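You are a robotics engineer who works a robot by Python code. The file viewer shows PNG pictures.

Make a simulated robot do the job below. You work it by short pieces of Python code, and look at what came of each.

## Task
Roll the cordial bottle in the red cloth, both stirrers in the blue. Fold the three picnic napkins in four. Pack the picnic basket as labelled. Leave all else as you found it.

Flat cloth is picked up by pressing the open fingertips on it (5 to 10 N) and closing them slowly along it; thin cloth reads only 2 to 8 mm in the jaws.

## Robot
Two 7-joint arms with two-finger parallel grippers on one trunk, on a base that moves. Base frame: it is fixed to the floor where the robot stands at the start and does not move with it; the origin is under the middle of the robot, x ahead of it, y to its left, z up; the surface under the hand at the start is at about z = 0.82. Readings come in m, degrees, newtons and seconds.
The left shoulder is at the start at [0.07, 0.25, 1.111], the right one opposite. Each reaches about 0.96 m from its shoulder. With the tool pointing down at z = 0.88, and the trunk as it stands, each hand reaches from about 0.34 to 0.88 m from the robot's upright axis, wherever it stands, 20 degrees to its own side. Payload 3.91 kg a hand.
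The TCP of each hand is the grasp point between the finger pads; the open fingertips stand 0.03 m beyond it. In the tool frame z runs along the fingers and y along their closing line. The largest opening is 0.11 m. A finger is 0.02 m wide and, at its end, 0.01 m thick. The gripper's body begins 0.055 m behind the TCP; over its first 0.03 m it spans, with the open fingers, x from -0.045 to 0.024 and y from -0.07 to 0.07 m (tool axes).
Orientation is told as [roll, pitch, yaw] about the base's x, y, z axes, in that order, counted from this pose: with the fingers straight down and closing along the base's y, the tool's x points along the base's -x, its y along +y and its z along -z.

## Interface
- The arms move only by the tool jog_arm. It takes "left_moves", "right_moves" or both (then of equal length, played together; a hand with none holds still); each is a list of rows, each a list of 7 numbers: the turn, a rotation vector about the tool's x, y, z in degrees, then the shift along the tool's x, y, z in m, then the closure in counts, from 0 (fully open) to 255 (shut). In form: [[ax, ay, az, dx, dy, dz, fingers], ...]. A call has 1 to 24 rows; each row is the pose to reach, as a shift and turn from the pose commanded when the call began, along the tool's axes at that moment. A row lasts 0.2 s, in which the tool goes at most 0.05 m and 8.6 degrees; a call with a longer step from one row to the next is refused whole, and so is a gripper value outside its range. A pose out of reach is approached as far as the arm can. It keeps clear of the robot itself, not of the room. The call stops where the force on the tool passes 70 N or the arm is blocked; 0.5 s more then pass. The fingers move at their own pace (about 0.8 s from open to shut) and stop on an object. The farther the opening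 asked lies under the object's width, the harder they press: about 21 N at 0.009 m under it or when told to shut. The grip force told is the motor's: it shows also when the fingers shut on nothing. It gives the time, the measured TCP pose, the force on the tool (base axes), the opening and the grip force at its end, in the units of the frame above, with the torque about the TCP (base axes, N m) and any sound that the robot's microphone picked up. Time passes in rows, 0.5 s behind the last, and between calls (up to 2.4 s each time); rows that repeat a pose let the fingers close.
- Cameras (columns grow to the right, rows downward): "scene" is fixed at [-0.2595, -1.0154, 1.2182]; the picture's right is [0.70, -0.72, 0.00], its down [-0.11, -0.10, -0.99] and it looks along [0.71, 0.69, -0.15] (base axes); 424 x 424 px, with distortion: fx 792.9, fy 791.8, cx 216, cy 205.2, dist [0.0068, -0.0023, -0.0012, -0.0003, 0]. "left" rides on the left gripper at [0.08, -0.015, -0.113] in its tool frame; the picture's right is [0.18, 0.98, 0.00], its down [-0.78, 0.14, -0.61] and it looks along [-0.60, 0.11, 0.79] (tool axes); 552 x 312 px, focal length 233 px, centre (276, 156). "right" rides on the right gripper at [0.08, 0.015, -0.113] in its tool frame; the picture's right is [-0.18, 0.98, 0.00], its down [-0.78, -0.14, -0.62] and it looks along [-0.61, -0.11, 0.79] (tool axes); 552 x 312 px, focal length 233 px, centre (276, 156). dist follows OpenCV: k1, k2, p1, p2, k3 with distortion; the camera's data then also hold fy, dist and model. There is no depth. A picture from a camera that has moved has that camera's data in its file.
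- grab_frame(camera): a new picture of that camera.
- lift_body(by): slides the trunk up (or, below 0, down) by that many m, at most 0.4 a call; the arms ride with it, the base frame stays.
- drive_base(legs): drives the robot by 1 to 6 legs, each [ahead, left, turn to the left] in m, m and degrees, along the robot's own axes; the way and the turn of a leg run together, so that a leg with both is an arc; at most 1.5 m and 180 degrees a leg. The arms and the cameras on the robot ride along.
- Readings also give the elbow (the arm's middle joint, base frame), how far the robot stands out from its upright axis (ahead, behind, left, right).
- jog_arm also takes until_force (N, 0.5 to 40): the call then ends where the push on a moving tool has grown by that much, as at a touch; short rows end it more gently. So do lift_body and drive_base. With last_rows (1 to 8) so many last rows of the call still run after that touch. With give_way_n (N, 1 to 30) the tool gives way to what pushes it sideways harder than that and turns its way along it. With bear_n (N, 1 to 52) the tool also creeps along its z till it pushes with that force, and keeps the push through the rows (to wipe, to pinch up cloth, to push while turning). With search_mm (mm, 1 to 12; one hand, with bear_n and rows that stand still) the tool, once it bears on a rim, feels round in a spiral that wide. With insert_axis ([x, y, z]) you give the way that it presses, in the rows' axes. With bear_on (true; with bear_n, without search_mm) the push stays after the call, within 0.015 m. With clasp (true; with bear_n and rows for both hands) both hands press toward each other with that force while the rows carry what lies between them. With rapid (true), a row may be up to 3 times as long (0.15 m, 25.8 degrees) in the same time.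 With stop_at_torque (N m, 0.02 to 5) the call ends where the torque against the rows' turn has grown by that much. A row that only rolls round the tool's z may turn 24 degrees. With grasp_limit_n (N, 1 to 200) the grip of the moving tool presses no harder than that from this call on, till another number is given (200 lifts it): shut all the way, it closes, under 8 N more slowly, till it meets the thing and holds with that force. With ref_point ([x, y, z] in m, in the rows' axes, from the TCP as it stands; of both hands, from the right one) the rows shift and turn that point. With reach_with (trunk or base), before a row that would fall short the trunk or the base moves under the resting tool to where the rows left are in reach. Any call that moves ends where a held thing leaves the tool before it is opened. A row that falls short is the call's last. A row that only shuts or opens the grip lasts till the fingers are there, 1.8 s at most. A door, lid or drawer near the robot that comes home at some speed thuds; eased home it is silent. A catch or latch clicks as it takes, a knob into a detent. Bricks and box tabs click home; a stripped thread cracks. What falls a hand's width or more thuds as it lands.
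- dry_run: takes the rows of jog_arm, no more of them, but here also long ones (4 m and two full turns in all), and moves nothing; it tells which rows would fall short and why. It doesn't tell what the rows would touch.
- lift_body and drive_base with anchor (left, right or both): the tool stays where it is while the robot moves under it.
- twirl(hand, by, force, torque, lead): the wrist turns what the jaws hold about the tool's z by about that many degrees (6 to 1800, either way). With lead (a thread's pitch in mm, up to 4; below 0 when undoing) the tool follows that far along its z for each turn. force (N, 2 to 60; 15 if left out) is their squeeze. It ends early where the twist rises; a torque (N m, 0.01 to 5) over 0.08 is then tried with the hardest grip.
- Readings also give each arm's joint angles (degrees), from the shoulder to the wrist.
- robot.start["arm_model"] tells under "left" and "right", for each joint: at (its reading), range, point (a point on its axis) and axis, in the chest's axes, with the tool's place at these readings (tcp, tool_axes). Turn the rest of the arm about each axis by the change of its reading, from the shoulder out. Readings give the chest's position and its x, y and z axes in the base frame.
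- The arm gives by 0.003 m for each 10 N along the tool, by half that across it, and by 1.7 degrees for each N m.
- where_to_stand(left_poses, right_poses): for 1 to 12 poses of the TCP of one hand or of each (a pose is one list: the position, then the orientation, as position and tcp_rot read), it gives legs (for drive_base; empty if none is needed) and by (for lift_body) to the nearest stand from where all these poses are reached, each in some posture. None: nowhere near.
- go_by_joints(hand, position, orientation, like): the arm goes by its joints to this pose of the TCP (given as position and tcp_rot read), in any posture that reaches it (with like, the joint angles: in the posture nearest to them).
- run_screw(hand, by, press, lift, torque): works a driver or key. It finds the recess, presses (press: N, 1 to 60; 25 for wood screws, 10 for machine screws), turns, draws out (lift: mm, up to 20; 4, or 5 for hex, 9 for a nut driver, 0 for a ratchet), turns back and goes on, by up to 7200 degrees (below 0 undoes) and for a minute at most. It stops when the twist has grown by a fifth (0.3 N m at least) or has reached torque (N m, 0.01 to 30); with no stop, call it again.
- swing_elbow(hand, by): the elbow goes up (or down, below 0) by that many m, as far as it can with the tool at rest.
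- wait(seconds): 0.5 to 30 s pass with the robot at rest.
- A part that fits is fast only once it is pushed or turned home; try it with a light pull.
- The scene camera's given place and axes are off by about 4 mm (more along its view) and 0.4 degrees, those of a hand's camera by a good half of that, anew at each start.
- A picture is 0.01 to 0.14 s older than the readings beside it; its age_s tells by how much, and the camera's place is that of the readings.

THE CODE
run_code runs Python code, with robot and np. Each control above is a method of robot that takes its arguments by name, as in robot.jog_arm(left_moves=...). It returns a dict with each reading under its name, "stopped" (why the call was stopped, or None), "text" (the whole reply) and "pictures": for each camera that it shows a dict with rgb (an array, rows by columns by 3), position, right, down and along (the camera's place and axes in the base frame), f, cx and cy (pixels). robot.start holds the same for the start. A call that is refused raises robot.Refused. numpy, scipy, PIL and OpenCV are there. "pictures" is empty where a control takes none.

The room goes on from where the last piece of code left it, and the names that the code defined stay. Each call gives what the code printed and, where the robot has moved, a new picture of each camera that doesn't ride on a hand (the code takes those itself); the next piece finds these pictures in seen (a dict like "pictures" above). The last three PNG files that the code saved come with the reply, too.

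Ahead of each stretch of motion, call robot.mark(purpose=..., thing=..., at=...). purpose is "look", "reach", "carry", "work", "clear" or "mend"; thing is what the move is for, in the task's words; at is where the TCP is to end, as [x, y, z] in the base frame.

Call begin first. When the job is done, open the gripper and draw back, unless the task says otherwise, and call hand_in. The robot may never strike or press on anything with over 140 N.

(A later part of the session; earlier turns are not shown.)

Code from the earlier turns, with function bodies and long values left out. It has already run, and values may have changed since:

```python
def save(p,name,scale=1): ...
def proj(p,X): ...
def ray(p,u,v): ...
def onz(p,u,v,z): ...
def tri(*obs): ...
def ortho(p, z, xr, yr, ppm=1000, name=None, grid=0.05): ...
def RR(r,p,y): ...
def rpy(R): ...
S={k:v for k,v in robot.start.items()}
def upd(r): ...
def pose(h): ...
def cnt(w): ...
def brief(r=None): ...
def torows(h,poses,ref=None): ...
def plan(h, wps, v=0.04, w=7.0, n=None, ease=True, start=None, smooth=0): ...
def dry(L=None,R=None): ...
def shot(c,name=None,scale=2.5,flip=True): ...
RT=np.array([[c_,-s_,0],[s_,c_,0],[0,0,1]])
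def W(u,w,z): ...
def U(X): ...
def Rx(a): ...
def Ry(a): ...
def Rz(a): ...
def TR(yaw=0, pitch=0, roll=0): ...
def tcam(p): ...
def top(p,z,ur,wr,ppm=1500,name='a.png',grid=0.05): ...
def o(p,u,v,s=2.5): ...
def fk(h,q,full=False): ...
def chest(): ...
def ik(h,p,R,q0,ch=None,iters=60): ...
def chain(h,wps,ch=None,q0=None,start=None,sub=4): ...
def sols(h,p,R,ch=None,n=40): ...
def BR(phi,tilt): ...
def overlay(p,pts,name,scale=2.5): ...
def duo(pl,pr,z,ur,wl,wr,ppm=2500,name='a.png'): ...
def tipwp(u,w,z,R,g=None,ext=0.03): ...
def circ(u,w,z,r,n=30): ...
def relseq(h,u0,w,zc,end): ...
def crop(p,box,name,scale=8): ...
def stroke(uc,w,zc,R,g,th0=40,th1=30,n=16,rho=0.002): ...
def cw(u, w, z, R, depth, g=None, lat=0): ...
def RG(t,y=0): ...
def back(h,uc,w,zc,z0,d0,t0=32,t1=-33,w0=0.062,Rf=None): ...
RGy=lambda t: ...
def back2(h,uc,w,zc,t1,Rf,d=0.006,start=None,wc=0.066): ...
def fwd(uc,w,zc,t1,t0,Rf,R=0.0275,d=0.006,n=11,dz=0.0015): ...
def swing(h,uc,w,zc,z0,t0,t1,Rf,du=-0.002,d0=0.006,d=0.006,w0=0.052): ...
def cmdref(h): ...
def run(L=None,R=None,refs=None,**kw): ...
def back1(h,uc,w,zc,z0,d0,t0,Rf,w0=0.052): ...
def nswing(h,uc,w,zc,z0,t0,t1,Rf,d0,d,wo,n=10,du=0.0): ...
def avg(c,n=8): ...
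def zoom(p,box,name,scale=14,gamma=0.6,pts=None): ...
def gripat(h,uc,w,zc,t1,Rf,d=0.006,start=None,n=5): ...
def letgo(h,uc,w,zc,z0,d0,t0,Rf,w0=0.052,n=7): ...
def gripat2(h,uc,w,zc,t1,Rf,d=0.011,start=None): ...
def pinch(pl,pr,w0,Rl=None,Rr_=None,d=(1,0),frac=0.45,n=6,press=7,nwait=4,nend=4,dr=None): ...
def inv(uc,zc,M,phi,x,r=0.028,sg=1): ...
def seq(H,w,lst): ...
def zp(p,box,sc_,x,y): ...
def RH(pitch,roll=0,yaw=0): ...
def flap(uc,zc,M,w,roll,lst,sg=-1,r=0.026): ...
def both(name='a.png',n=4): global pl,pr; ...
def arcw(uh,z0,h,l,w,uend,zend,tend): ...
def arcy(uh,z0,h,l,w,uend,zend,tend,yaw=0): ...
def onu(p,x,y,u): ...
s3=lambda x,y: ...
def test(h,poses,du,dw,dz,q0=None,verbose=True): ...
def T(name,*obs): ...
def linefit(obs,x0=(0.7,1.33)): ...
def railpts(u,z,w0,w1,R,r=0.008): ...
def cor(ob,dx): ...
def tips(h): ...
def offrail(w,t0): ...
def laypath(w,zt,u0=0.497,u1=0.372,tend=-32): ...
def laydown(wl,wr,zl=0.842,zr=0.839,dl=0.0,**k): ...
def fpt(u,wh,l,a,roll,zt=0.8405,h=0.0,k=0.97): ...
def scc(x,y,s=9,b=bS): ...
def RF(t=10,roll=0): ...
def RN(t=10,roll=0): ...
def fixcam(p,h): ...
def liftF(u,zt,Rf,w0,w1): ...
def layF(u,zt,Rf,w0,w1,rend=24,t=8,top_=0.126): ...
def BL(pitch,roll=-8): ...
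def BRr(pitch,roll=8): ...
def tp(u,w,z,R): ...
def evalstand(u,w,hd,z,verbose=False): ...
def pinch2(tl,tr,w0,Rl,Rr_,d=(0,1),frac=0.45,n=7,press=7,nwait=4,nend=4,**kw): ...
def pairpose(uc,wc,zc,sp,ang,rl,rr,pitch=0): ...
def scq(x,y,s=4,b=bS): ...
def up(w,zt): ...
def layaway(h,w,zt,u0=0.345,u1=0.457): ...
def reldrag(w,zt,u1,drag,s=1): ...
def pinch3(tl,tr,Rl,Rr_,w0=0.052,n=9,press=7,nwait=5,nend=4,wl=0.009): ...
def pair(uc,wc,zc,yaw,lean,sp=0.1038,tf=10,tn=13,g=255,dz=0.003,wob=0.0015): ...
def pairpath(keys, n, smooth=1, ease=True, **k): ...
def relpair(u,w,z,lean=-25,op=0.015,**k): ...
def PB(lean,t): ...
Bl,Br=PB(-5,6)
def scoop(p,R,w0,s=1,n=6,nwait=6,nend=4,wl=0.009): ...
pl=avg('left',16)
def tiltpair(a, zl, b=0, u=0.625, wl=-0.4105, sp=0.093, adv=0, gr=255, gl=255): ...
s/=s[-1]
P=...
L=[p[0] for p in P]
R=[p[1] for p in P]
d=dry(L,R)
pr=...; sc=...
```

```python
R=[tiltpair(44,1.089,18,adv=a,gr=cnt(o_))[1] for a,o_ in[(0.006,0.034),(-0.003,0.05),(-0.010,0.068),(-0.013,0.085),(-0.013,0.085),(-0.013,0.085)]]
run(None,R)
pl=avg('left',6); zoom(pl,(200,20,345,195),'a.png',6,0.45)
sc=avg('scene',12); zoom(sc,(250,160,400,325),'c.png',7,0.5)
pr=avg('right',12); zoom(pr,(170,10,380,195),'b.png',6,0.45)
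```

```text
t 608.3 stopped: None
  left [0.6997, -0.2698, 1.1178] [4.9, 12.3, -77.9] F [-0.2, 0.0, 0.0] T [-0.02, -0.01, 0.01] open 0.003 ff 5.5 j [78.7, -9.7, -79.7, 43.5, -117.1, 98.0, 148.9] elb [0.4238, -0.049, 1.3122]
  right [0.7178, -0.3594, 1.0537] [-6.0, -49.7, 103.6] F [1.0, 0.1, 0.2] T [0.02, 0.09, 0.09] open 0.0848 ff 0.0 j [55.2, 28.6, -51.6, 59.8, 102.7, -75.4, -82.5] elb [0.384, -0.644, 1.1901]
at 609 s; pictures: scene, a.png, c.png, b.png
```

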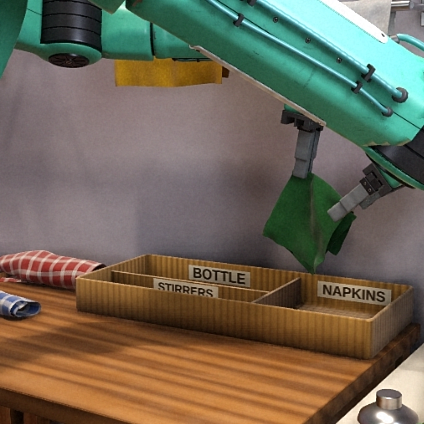

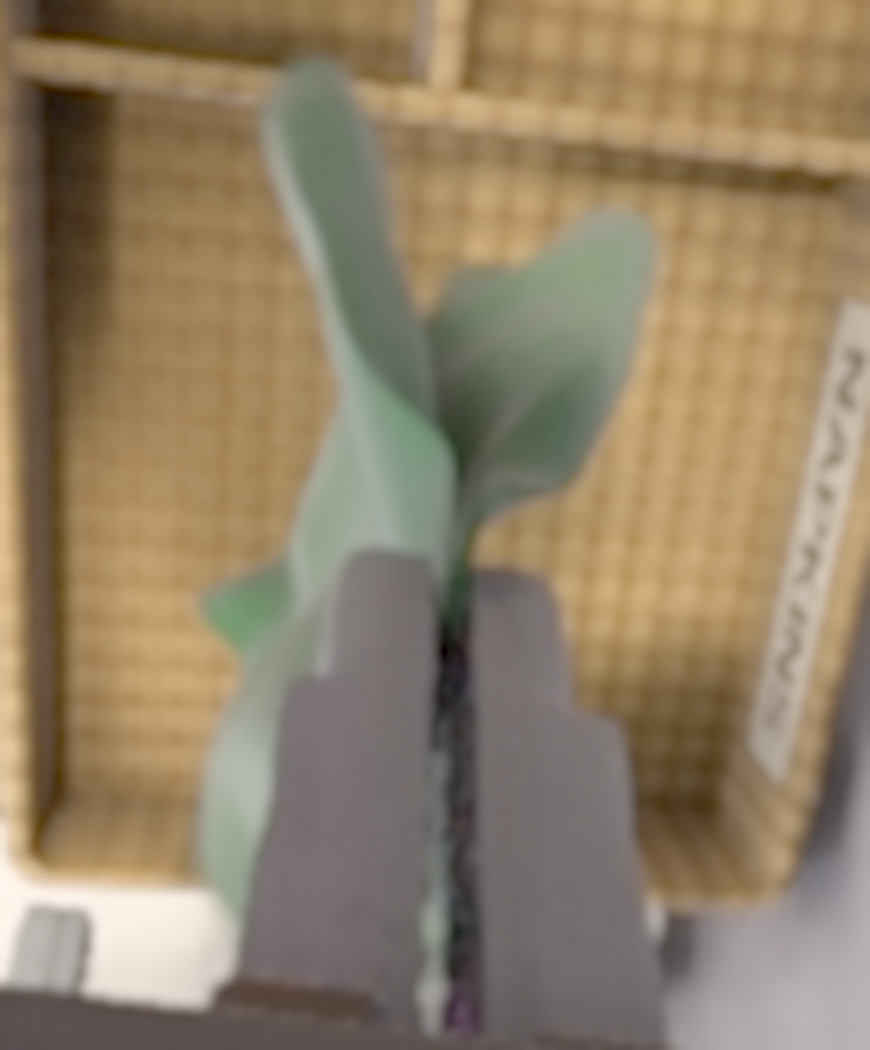

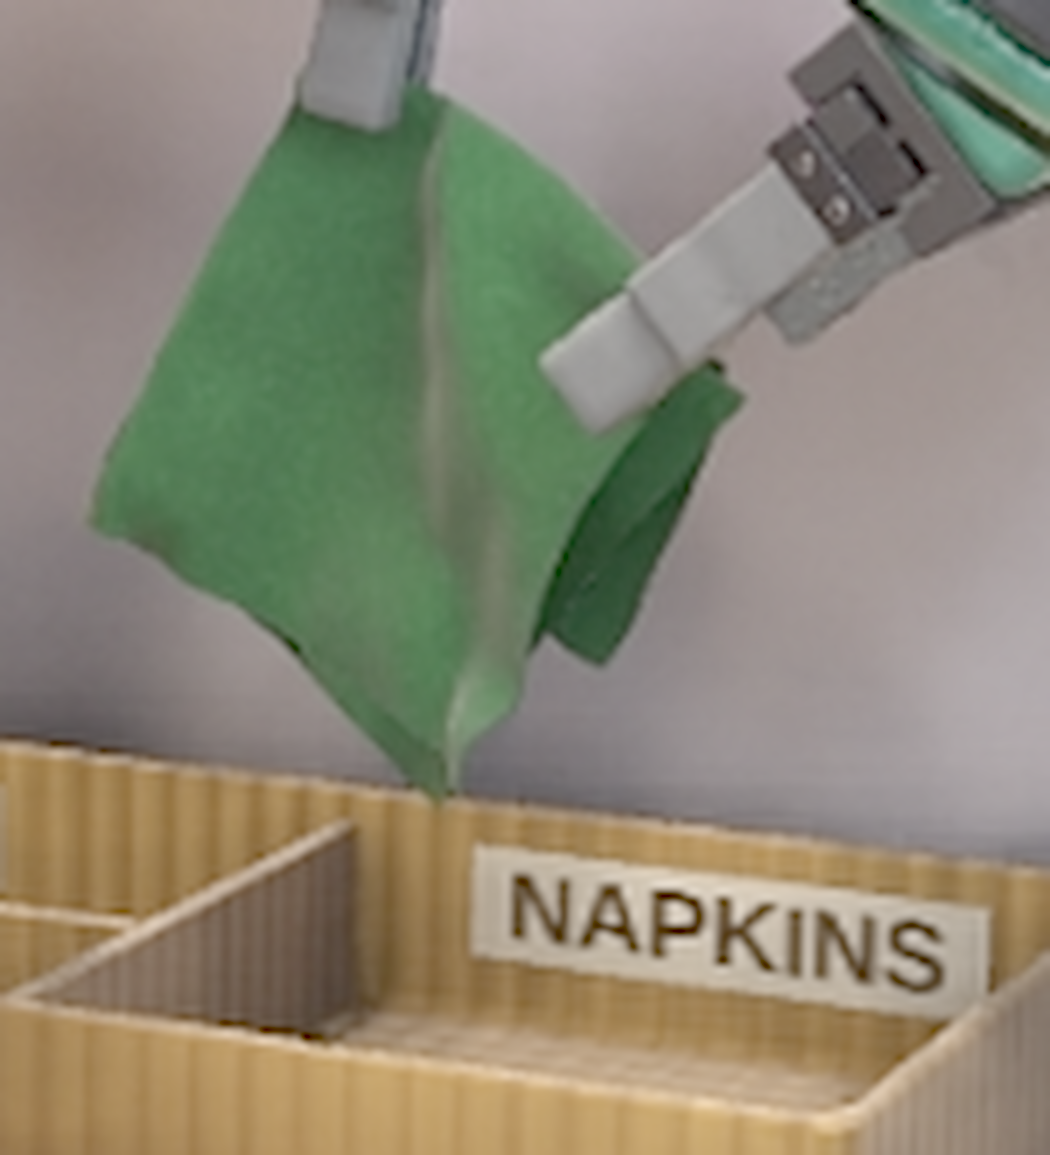

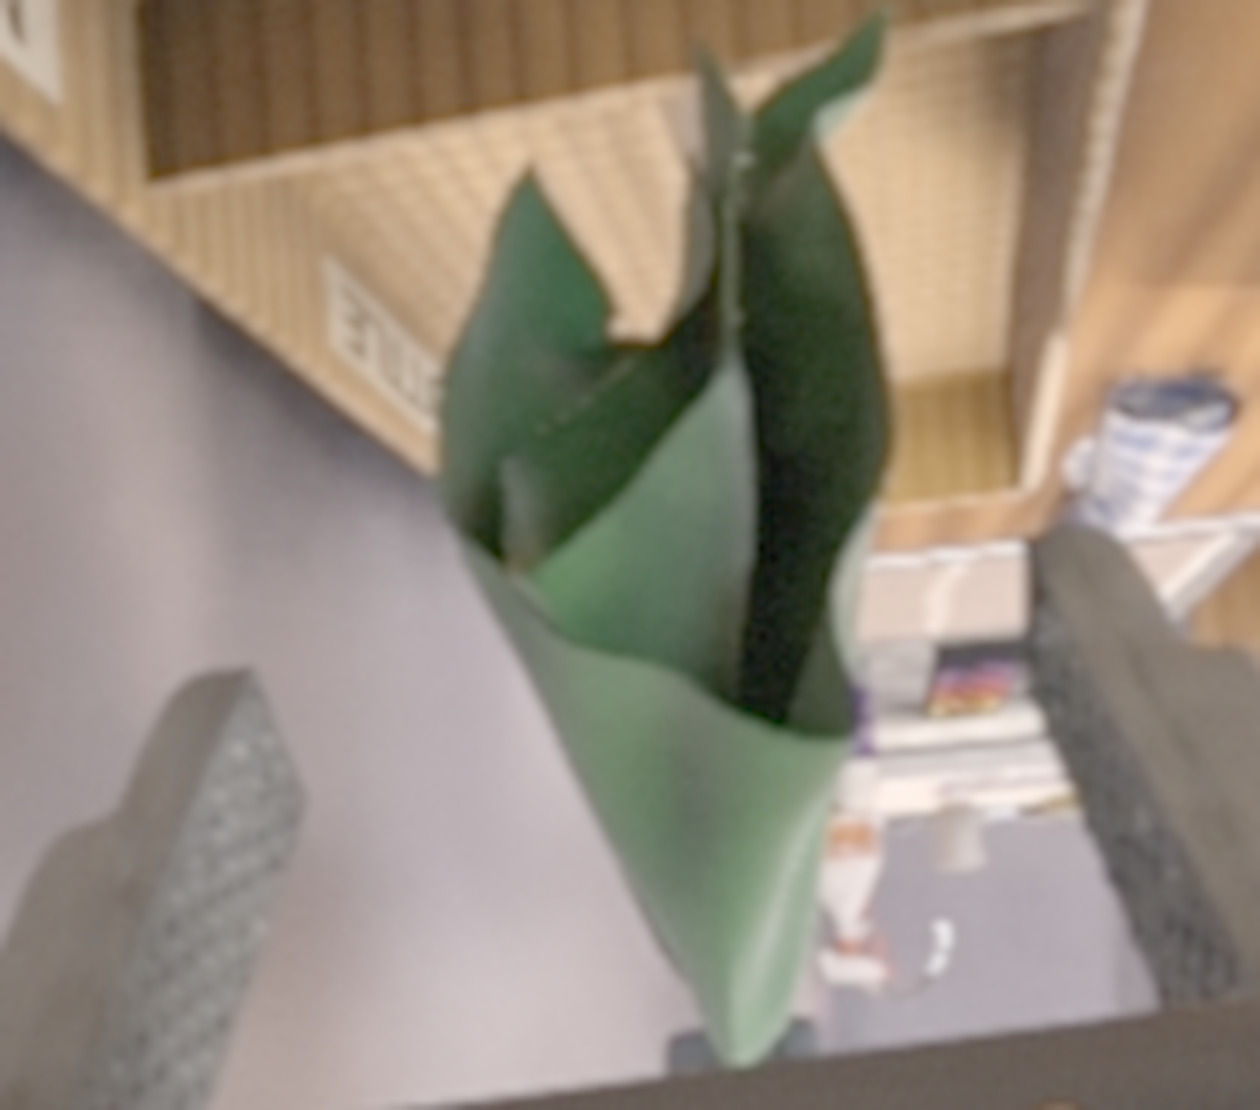

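```python
qr=fixcam(pr,'right'); ql=fixcam(pl,'left')
def SC(x,y,box=(250,160),s=7): return (sc,box[0]+x/s-0.5-1.7,box[1]+y/s-0.5-3.4)
def RC(x,y): return zp(qr,(170,10),6,x,y)
def LC(x,y): return zp(ql,(200,20),6,x,y)
A1=T('outer near corner',SC(452,790),RC(882,10)); T(' by left',LC(200,605),RC(882,10))
A2=T('inner near corner',SC(438,803),RC(700,42))
A3=T('outer far corner',SC(605,663),RC(530,165))
A4=T('inner far corner?',SC(545,635),RC(608,318))
A5=T('inner apex',SC(745,398),RC(515,565))
A6=T('outer far bend',SC(718,365),RC(560,630))
A7=T('F1 near',SC(92,520),LC(315,60))
print('left tips',tips('left'),'right',tips('right'))
zoom(sc,(300,200,365,280),'c.png',16,0.45)
zoom(pr,(235,10,330,140),'b.png',10,0.35)
```

```text
outer near corner [ 0.5906 -0.4524  0.9421] [0.0027 0.0027]
 by left [ 0.594  -0.4607  0.9442] [0.0031 0.0031]
inner near corner [ 0.6173 -0.437   0.9319] [0.0027 0.0027]
outer far corner [ 0.6381 -0.4666  0.9631] [0.0024 0.0024]
inner far corner? [ 0.6319 -0.4528  0.9735] [0.0024 0.0024]
inner apex [ 0.6359 -0.4977  1.0248] [0.0025 0.0025]
outer far bend [ 0.6327 -0.4926  1.0317] [0.0028 0.0028]
F1 near [ 0.6089 -0.3536  0.991 ] [0.0005 0.0005]
left tips [ 0.6259 -0.4107  1.0886] right [ 0.624  -0.4856  1.0344]
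at 609 s; pictures: c.png, b.png
```

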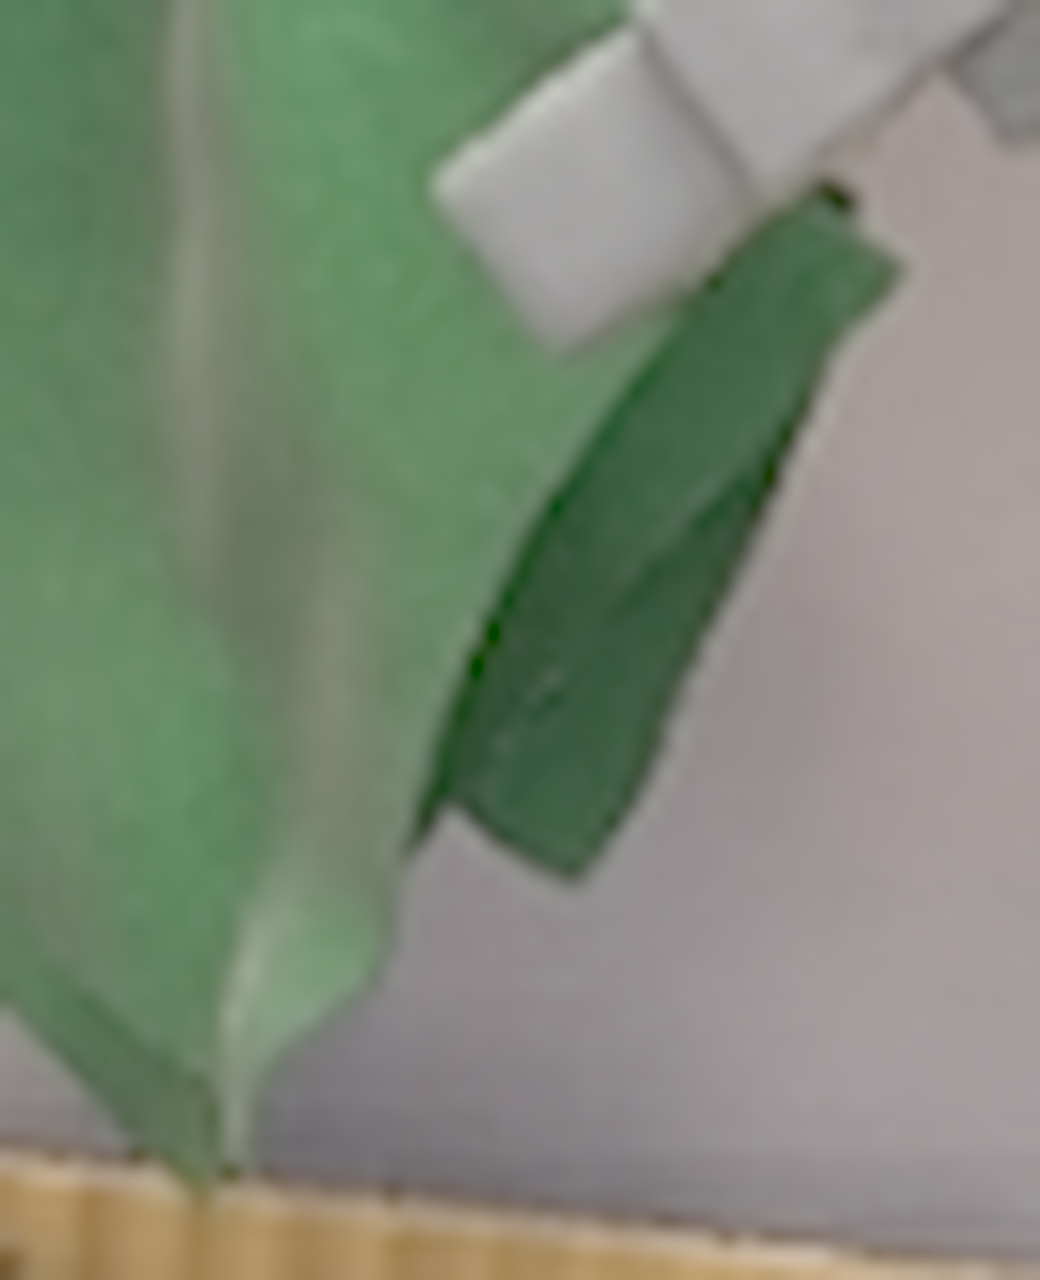

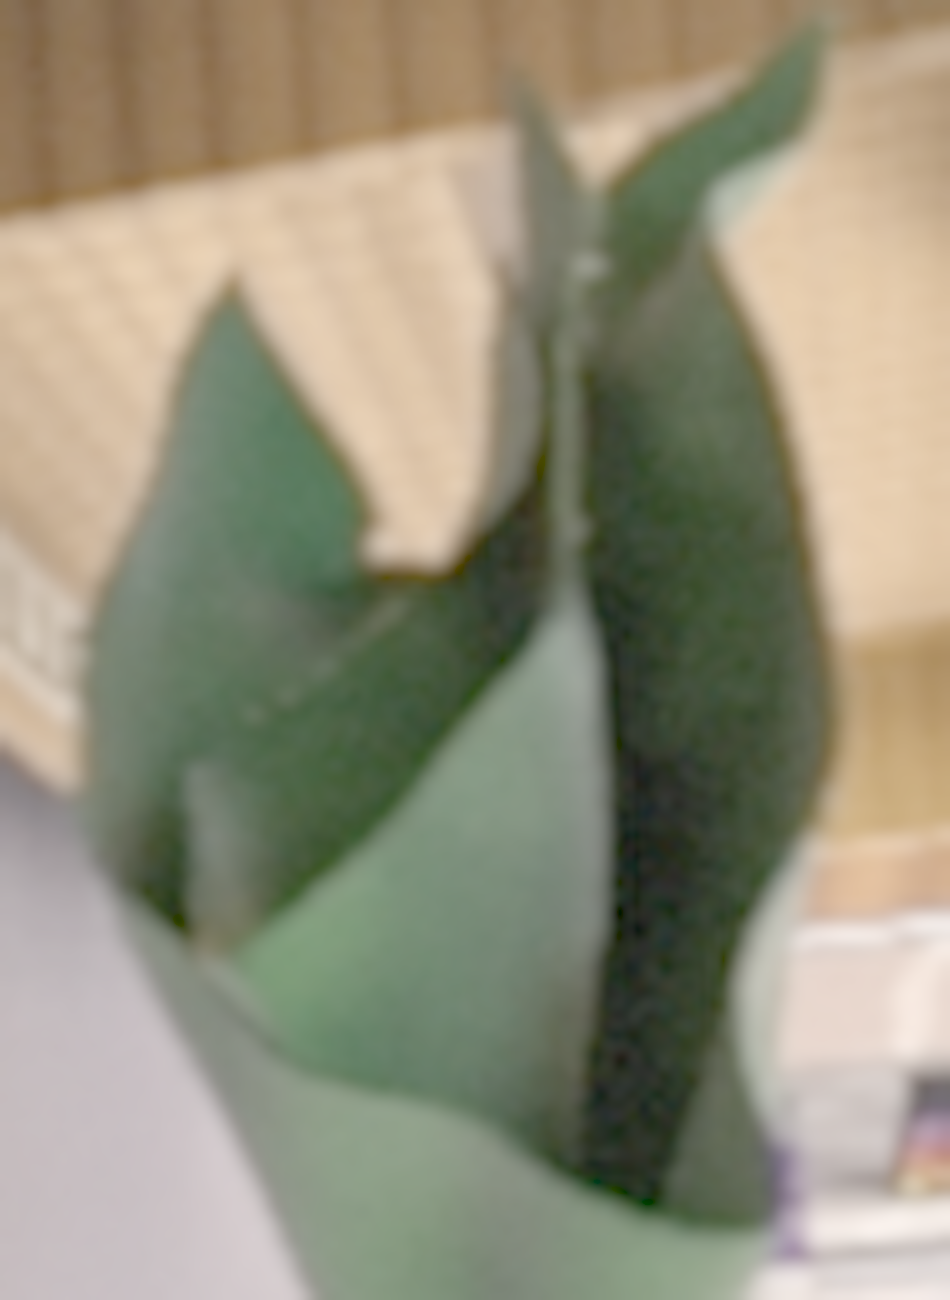

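```python
P,Rm=pose('right'); tip=P+0.03*Rm[:,2]
def onx(ob,x0):
    o_,d_=ray(*ob); a=Rm.T@(o_-tip); b=Rm.T@d_; return a+b*(x0-a[0])/b[0]
for nm,xy,x0 in[('near bend',(850,735),0.007),('',(780,735),0.007),('',(670,675),0.007),('far bend',(560,635),0.007),('',(470,545),0.007),('',(440,420),0.007),('far corner',(530,165),0.012),('near',(835,600),0.007),('',(890,450),0.007),('',(870,270),0.01),('',(820,140),0.012),('inner apex',(515,570),0.014),('inner near',(735,355),0.014),('inner far',(503,460),0.014)]:
    print(nm,onx(RC(*xy),x0).round(3))
for A in(A1,A2,A3,A5,A6): print((Rm.T@(W(*A)-tip)).round(3))
print(U(Rm[:,1]).round(2))
```

```text
near bend [ 0.007  0.021 -0.028]
 [ 0.007  0.014 -0.026]
 [ 0.007  0.003 -0.011]
far bend [ 0.007 -0.009  0.002]
 [ 0.007 -0.023  0.031]
 [ 0.007 -0.033  0.083]
far corner [ 0.012 -0.028  0.246]
near [ 0.007  0.022 -0.001]
 [0.007 0.034 0.039]
 [0.01 0.04 0.11]
 [0.012 0.041 0.209]
inner apex [ 0.014 -0.013  0.006]
inner near [0.014 0.015 0.066]
inner far [ 0.014 -0.017  0.041]
[0.049 0.042 0.082]
[0.047 0.017 0.102]
[ 0.042 -0.008  0.062]
[ 0.015 -0.012 -0.002]
[ 0.007 -0.009 -0.003]
[-1.    0.06 -0.07]
at 609 s; pictures: none, as the robot has not moved
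```

```python
def RT_(t): return RT@Rx(t-6)@RT.T@Br
R=plan('right',[tipwp(0.628,-0.503,1.026,RT_(42),cnt(0.075)),tipwp(0.635,-0.510,1.026,RT_(33),cnt(0.04)),tipwp(0.6355,-0.5035,1.0245,RT_(30),cnt(0.024))],n=7,smooth=0)
d=dry(None,R)
if 'every row' in d['text']:
    run(None,R); print(tips('right'))
    sc=avg('scene',16); zoom(sc,(305,185,375,265),'c.png',15,0.45)
    pr=avg('right',12); zoom(pr,(215,40,345,185),'b.png',8,0.4)
```

```text
every row is in reach
t 610.8 stopped: None
  left [0.6996, -0.2701, 1.1179] [5.0, 12.3, -77.9] F [-0.1, -0.1, 0.2] T [0.0, 0.0, 0.01] open 0.003 ff 6.0 j [78.7, -9.7, -79.7, 43.5, -117.1, 98.0, 148.9] elb [0.4242, -0.0489, 1.3109]
  right [0.7307, -0.3664, 1.05] [-5.4, -30.2, 103.3] F [0.7, 0.0, 0.2] T [0.03, 0.08, 0.04] open 0.0244 ff 0.2 j [62.4, 28.6, -62.2, 62.2, 89.8, -75.6, -73.7] elb [0.4049, -0.641, 1.2259]
[ 0.6349 -0.503   1.0242]
at 611 s; pictures: scene, c.png, b.png
```

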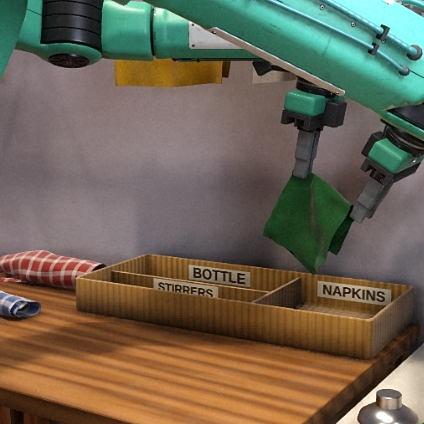

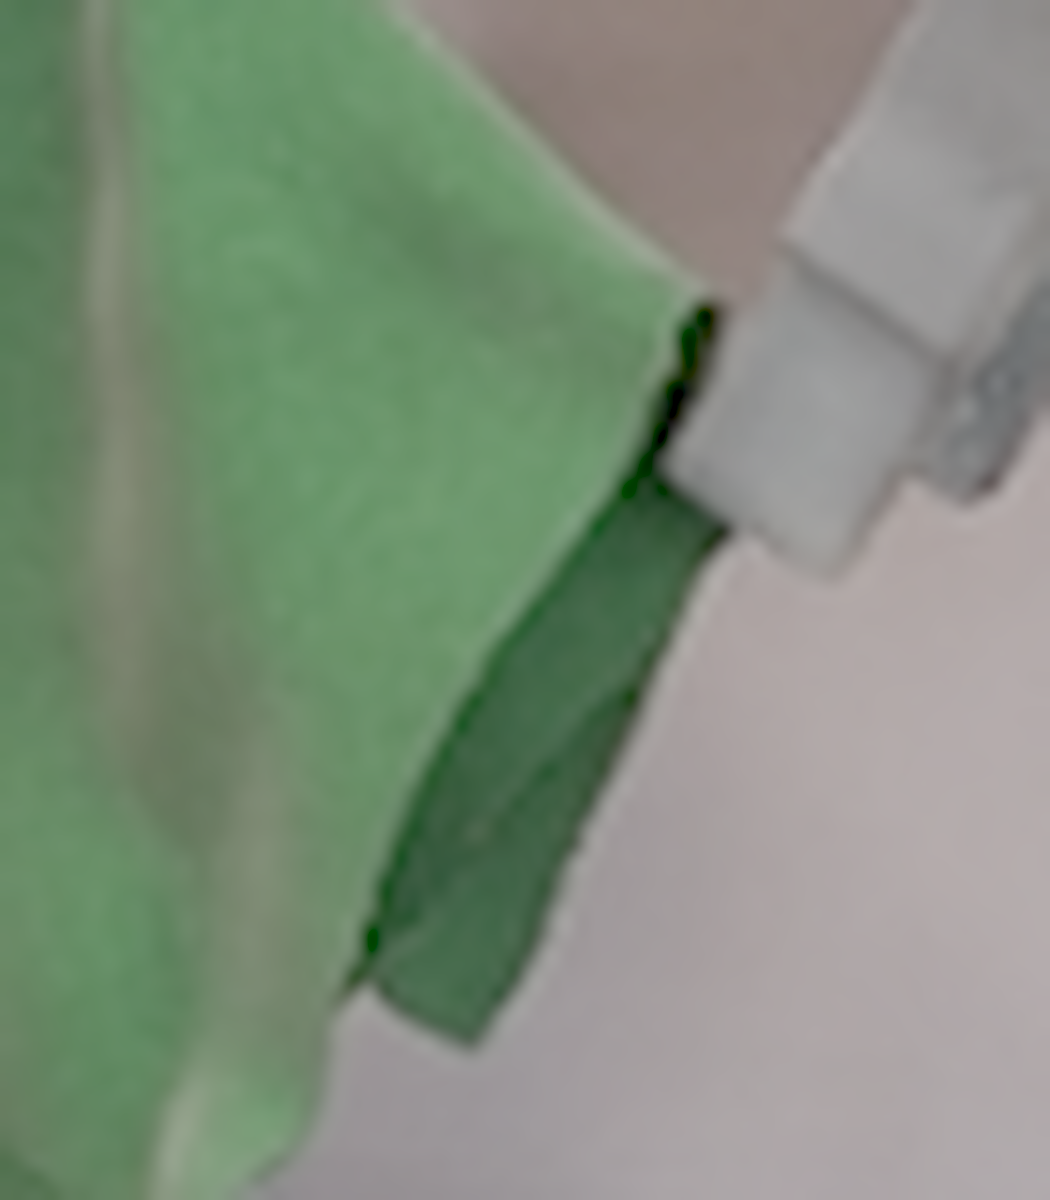

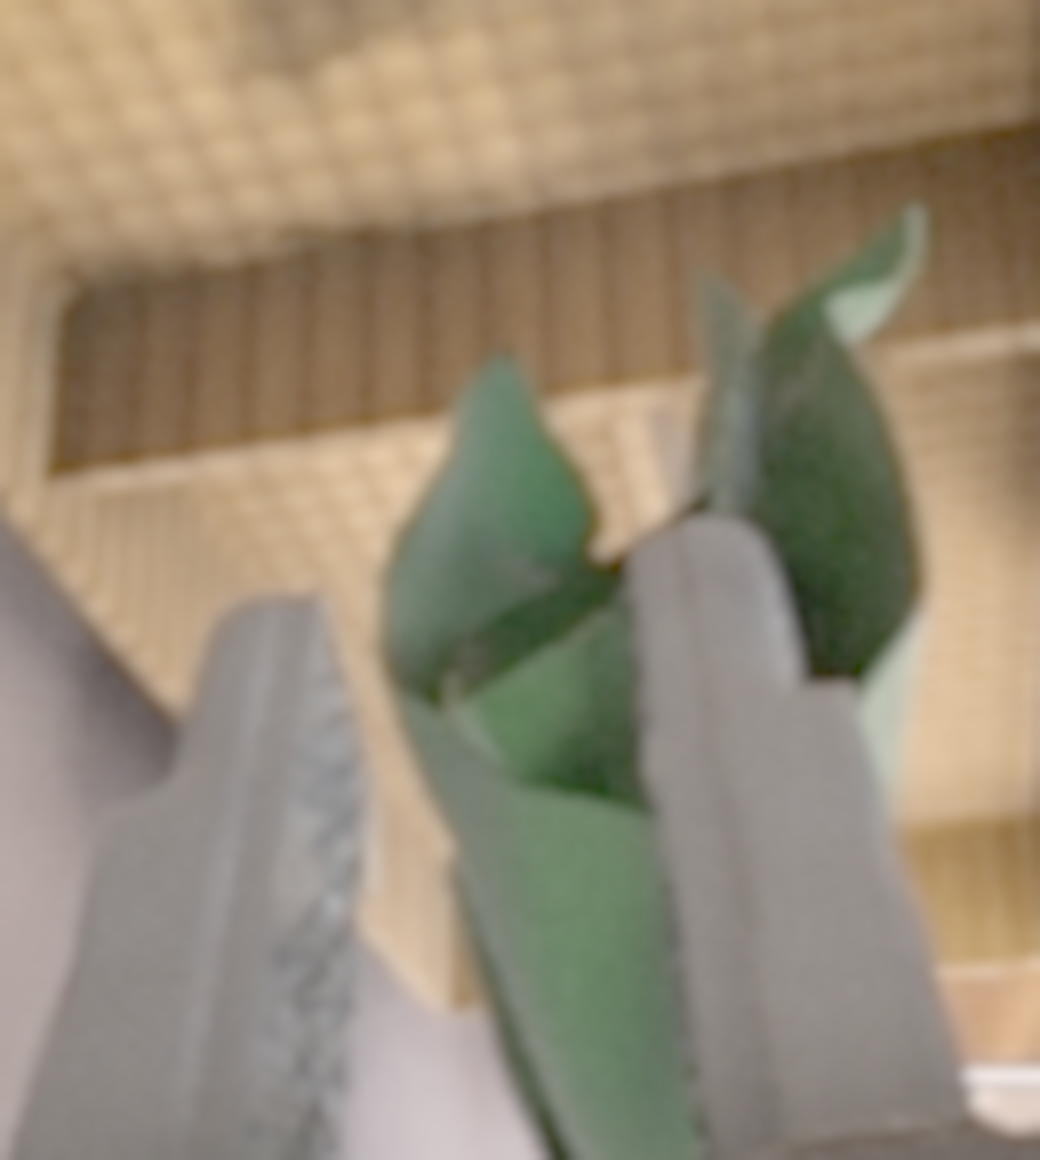

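```python
qr2=fixcam(pr,'right'); P,Rm=pose('right'); tip=P+0.03*Rm[:,2]
def RC2(x,y): return zp(qr2,(215,40),8,x,y)
def tf(A): return (Rm.T@(W(*A)-tip)).round(4)
print(tf(T('inner apex',RC(513,572),RC2(450,700))))
print(tf(T('far corner',RC(530,165),RC2(503,355))))
print(tf(T('near corner',RC(882,10),RC2(917,203))))
print(tf(T('inner corner',RC(700,42),RC2(708,272))))
print(tf(T('far bend',RC(562,635),RC2(510,775))))
for x in(-0.01,0.01):
    c=tip+x*Rm[:,0]+(0.0122+0.008)*Rm[:,1]; print((proj(sc,c)+0.5-np.array([305,185]))*15)
off=(np.array([747.5,524])-np.mean([(proj(sc,tip+x*Rm[:,0]+0.0202*Rm[:,1])+0.5-np.array([305,185]))*15 for x in(-0.01,0.01)],0))/15; print(off)
def SC2(px,py): return (sc,px-off[0],py-off[1])
print(tf(T('inner apex',SC2(300+905/16-.5,200+268/16-.5),RC2(450,700),RC(513,572))))
print(tf(T('outer far tip',SC2(300+845/16-.5,200+205/16-.5),RC2(470,735),RC(535,605))))
print(tf(T('outer far edge',SC2(300+790/16-.5,200+440/16-.5),RC2(398,680),RC(465,540))))
```

```text
inner apex [ 0.6407 -0.4891  1.0202] [0.0021 0.0021]
[-0.0099 -0.0049  0.0109]
far corner [ 0.6421 -0.4561  0.9538] [0.0013 0.0013]
[-0.0051  0.0003  0.0847]
near corner [ 0.5916 -0.4645  0.9465] [0.0006 0.0006]
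[0.0054 0.0508 0.0823]
inner corner [ 0.6179 -0.4367  0.9284] [0.0004 0.0004]
[-0.0093  0.0272  0.1142]
far bend [ 0.6355 -0.4875  1.0278] [0.0019 0.0019]
[-0.0152 -0.0003  0.0047]
[632.6681 449.8198]
[795.8789 565.2598]
[2.2151 1.0973]
inner apex [ 0.6392 -0.4952  1.0229] [0.0004 0.0022 0.0024]
[-0.006  -0.0039  0.0054]
outer far tip [ 0.6381 -0.4906  1.0263] [0.0028 0.0029 0.0026]
[-0.0118 -0.0029  0.0047]
outer far edge [ 0.6492 -0.4784  1.0089] [0.0054 0.0022 0.0042]
[-0.0135 -0.012   0.0267]
at 611 s; pictures: none, as the robot has not moved
```

```python
tgt=P+Rm@np.array([-0.0022,-0.0025,0.017]); Rt=RT_(30)
R=[(P+(tgt-P)*s,Rt,cnt(0.024)) for s in(0.35,0.75,1,1)]+[(tgt,Rt,cnt(0.018)),(tgt,Rt,cnt(0.012))]
run(None,R,quiet=True)
sc=avg('scene',16); zoom(sc,(305,185,375,265),'c.png',15,0.45)
pr=avg('right',12); zoom(pr,(215,40,345,185),'b.png',8,0.4); print(S['right_opening'])
```

```text
0.0112
at 618 s; pictures: scene, c.png, b.png
```

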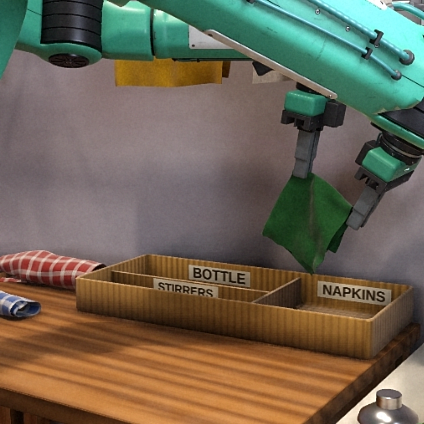

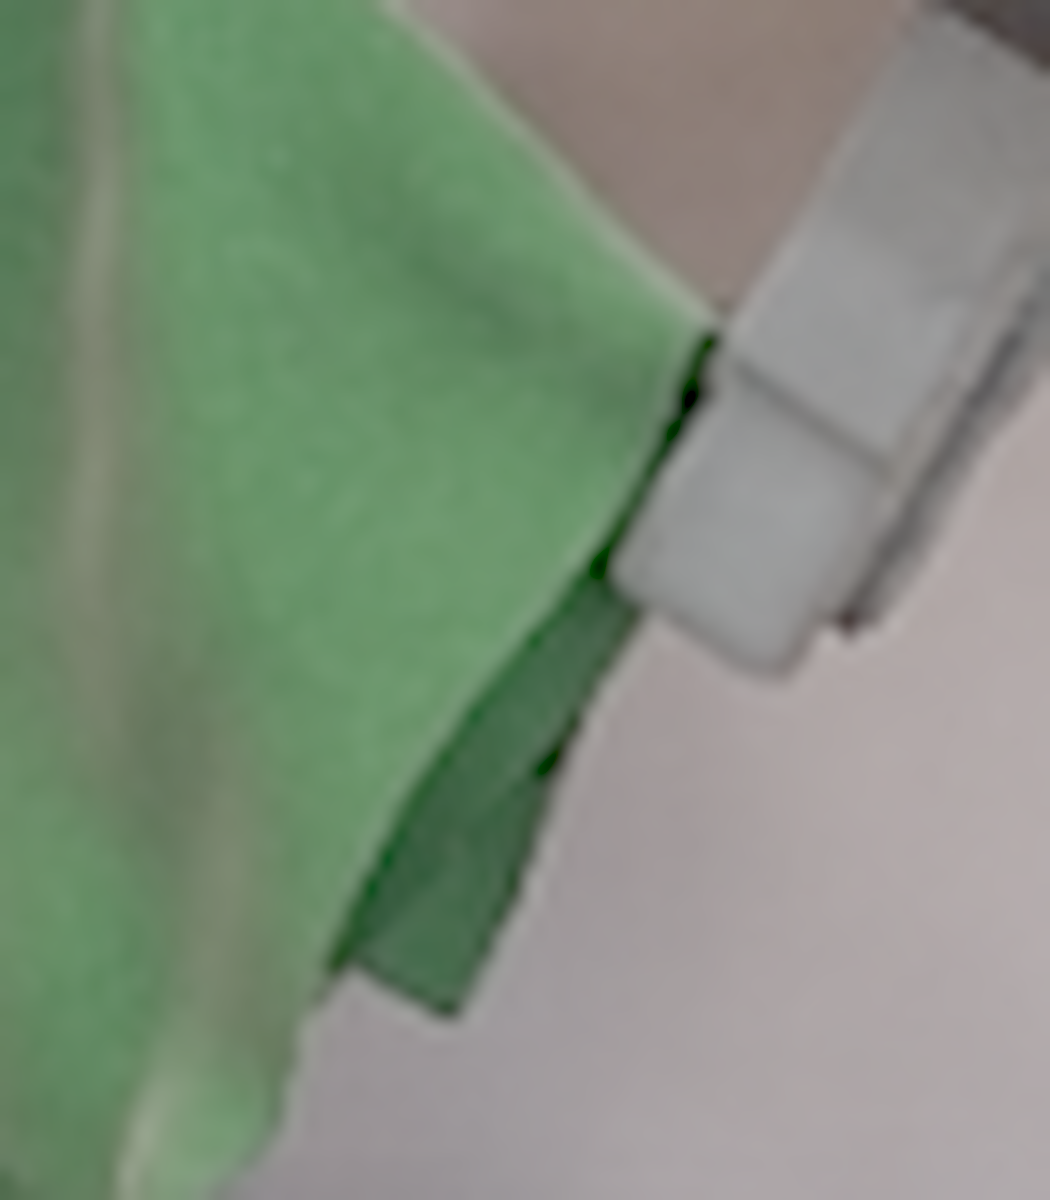

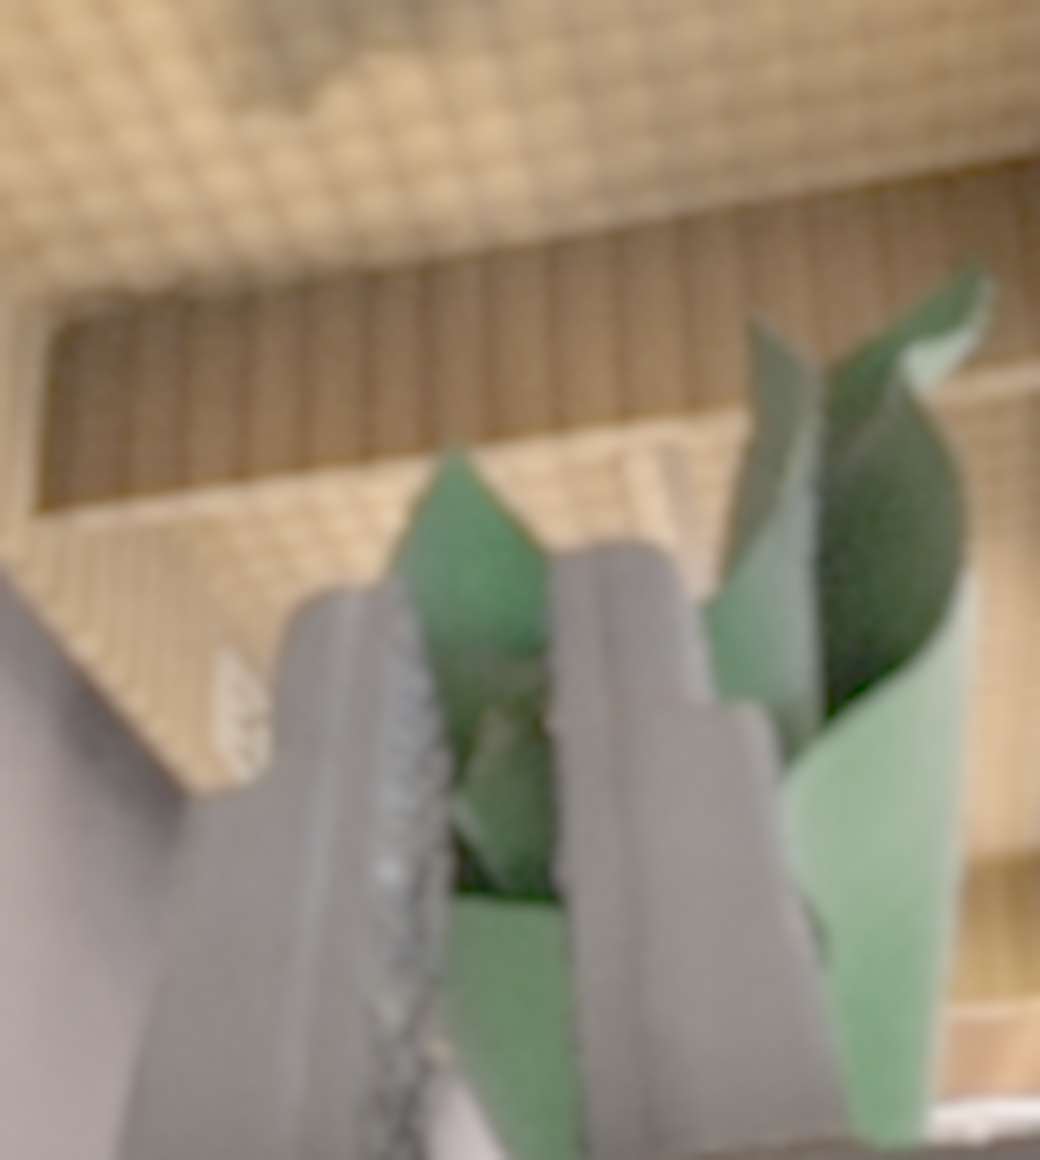

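```python
tgt2=tgt+Rt@np.array([-0.0015,-0.001,0])
run(None,[(tgt2,Rt,255)]*3)
sc=avg('scene',16); zoom(sc,(305,185,375,265),'c.png',15,0.45)
pr=avg('right',12); zoom(pr,(215,40,345,185),'b.png',8,0.4)
```

```text
t 618.2 stopped: None
  left [0.6996, -0.2698, 1.1179] [5.0, 12.3, -77.9] F [-0.2, 0.0, 0.2] T [-0.02, -0.01, 0.02] open 0.003 ff 6.0 j [78.7, -9.7, -79.7, 43.5, -117.1, 98.0, 148.9] elb [0.4242, -0.0489, 1.3109]
  right [0.7331, -0.354, 1.0383] [-5.5, -30.0, 103.3] F [0.8, -0.2, 0.2] T [0.04, 0.09, 0.05] open 0.002 ff 2.4 j [62.0, 26.8, -62.5, 60.4, 88.9, -74.6, -74.0] elb [0.408, -0.6289, 1.2209]
at 619 s; pictures: scene, c.png, b.png
```

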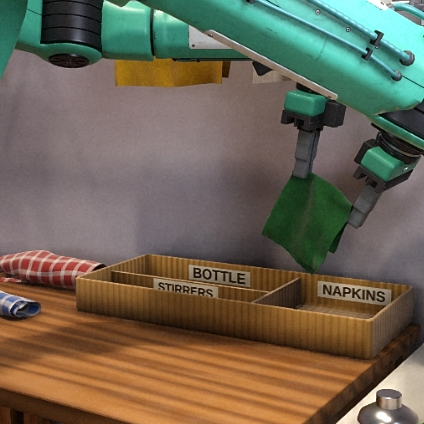

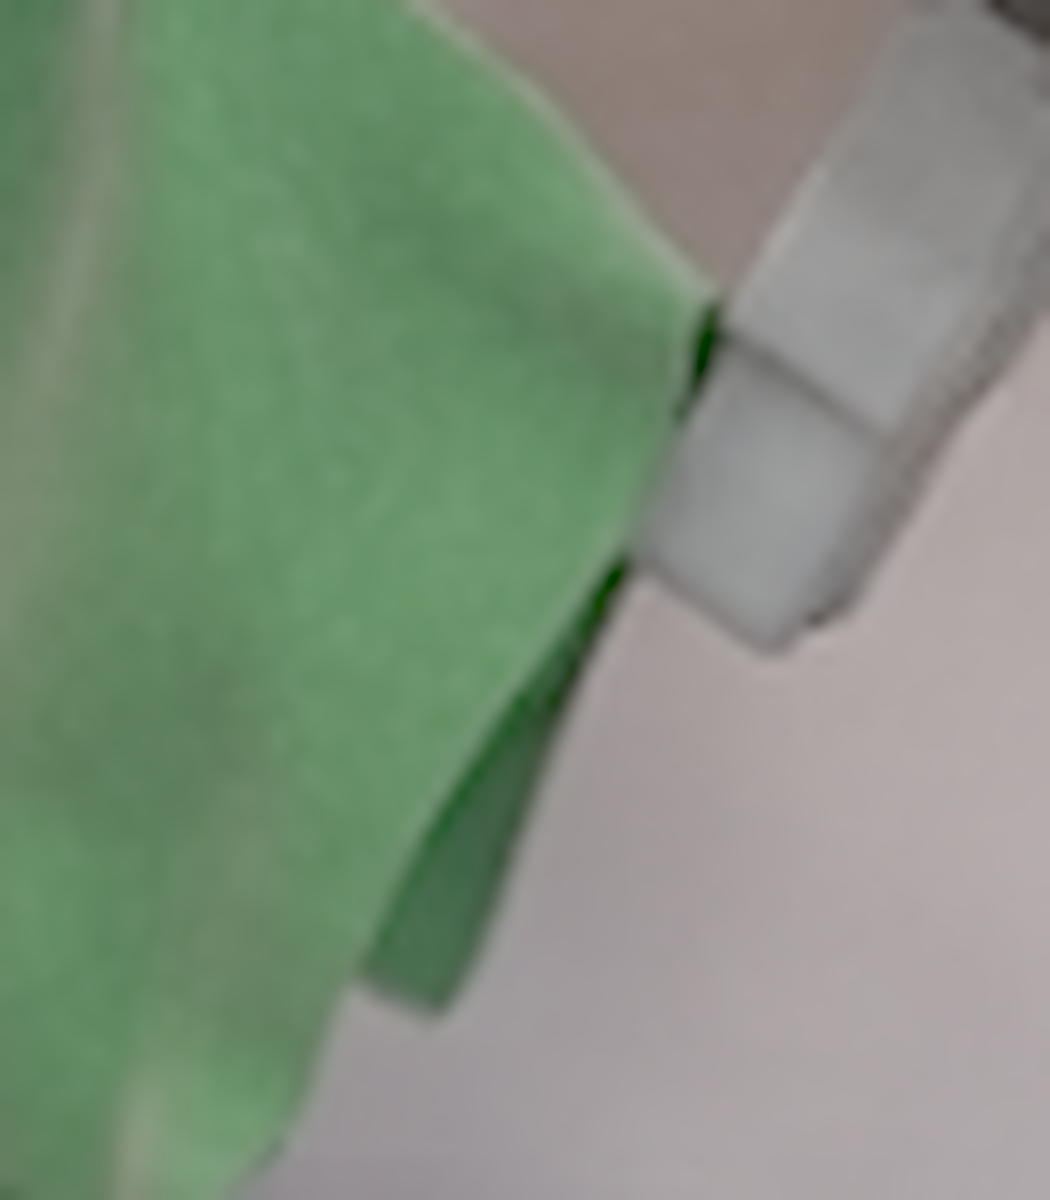

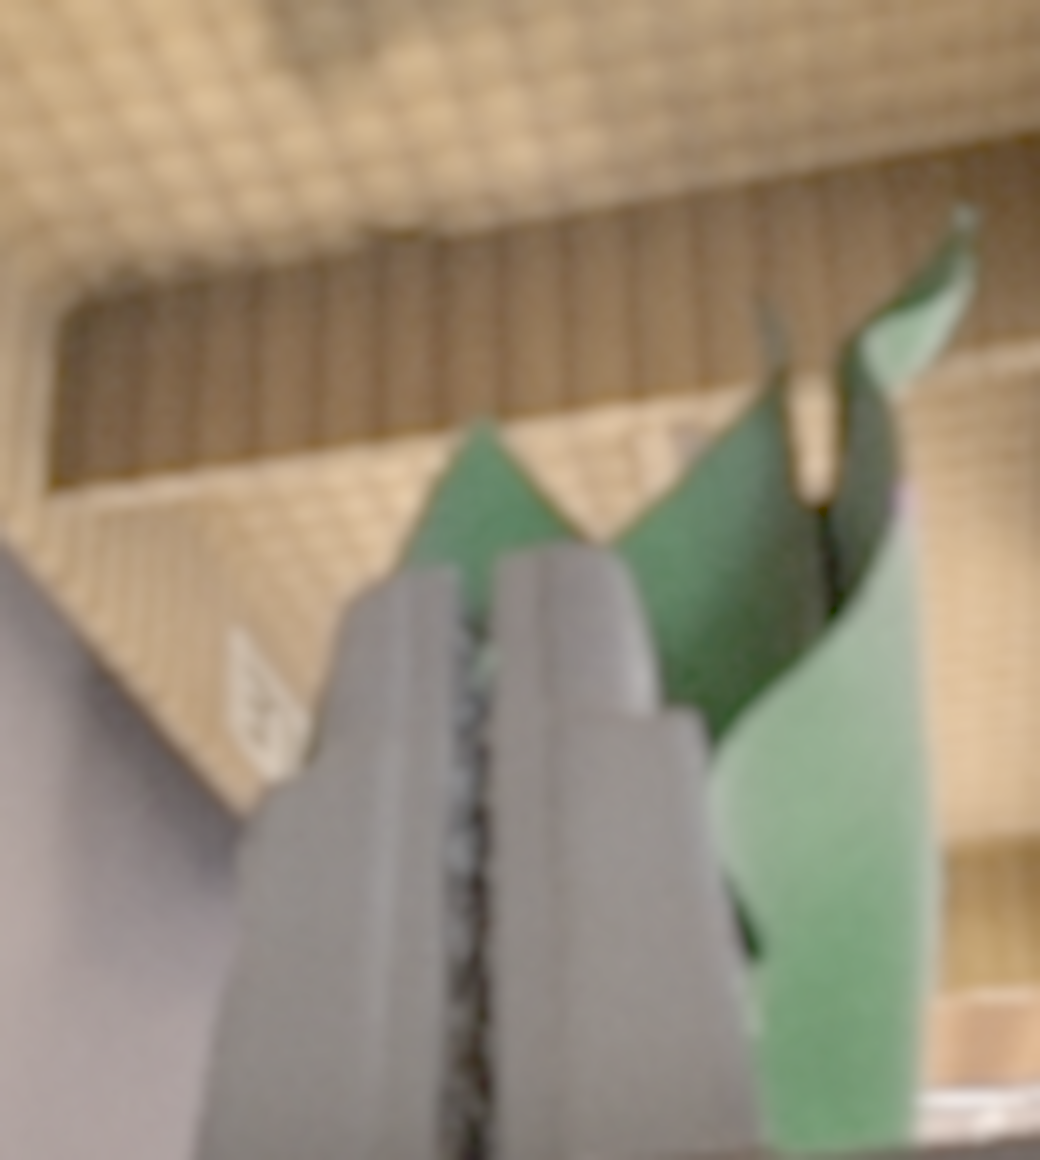

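```python
tl,tr=tips('left'),tips('right'); dv=tr-tl; rad=np.linalg.norm(dv); a0=np.degrees(np.arctan2(-dv[2],-dv[1])); print(tl,tr,rad,a0)
s=np.cumsum([0.4,0.8,1,1,1,1,1,1,0.7,0.3]); s/=s[-1]; L=[];R=[]
for t in s:
    a=np.radians(a0+(2.5-a0)*t); p=tl+np.array([-0.015*t,0.008*t,-0.05*t]); du=dv[0]*(1-t); r_=np.sqrt((rad-0.002*t)**2-du**2)
    L.append(tipwp(*p,RT@Rx(18*(1-t))@RT.T@Bl,255)); R.append(tipwp(*(p+np.array([du,-r_*np.cos(a),-r_*np.sin(a)])),RT_(30-28*t),255))
d=dry(L,R)
if 'every row' in d['text']:
    run(L,R); print(tips('left'),tips('right'))
    both('a.png',4)
    sc=avg('scene',12); zoom(sc,(250,170,400,325),'c.png',7,0.5)
    pr=avg('right',12); zoom(pr,(215,20,345,185),'b.png',7,0.4)
```

```text
[ 0.6259 -0.4107  1.0887] [ 0.6401 -0.4915  1.0124] 0.11207036596154589 43.31522263813107
every row is in reach
t 621.6 stopped: None
  left [0.6803, -0.256, 1.0684] [4.8, -6.1, -78.0] F [-0.1, -0.1, 0.3] T [0.01, -0.02, 0.01] open 0.003 ff 5.5 j [69.8, 3.2, -74.6, 62.4, -116.2, 84.8, 154.0] elb [0.411, 0.04, 1.252]
  right [0.7062, -0.3677, 1.063] [-4.6, -2.2, 102.9] F [0.5, -0.2, 0.2] T [0.05, 0.09, -0.01] open 0.002 ff 2.6 j [69.6, 28.4, -75.0, 74.0, 70.5, -84.5, -55.4] elb [0.422, -0.637, 1.264]
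[ 0.6098 -0.4025  1.0387] [ 0.6105 -0.5128  1.0331]
at 622 s; pictures: scene, a.png, c.png, b.png
```

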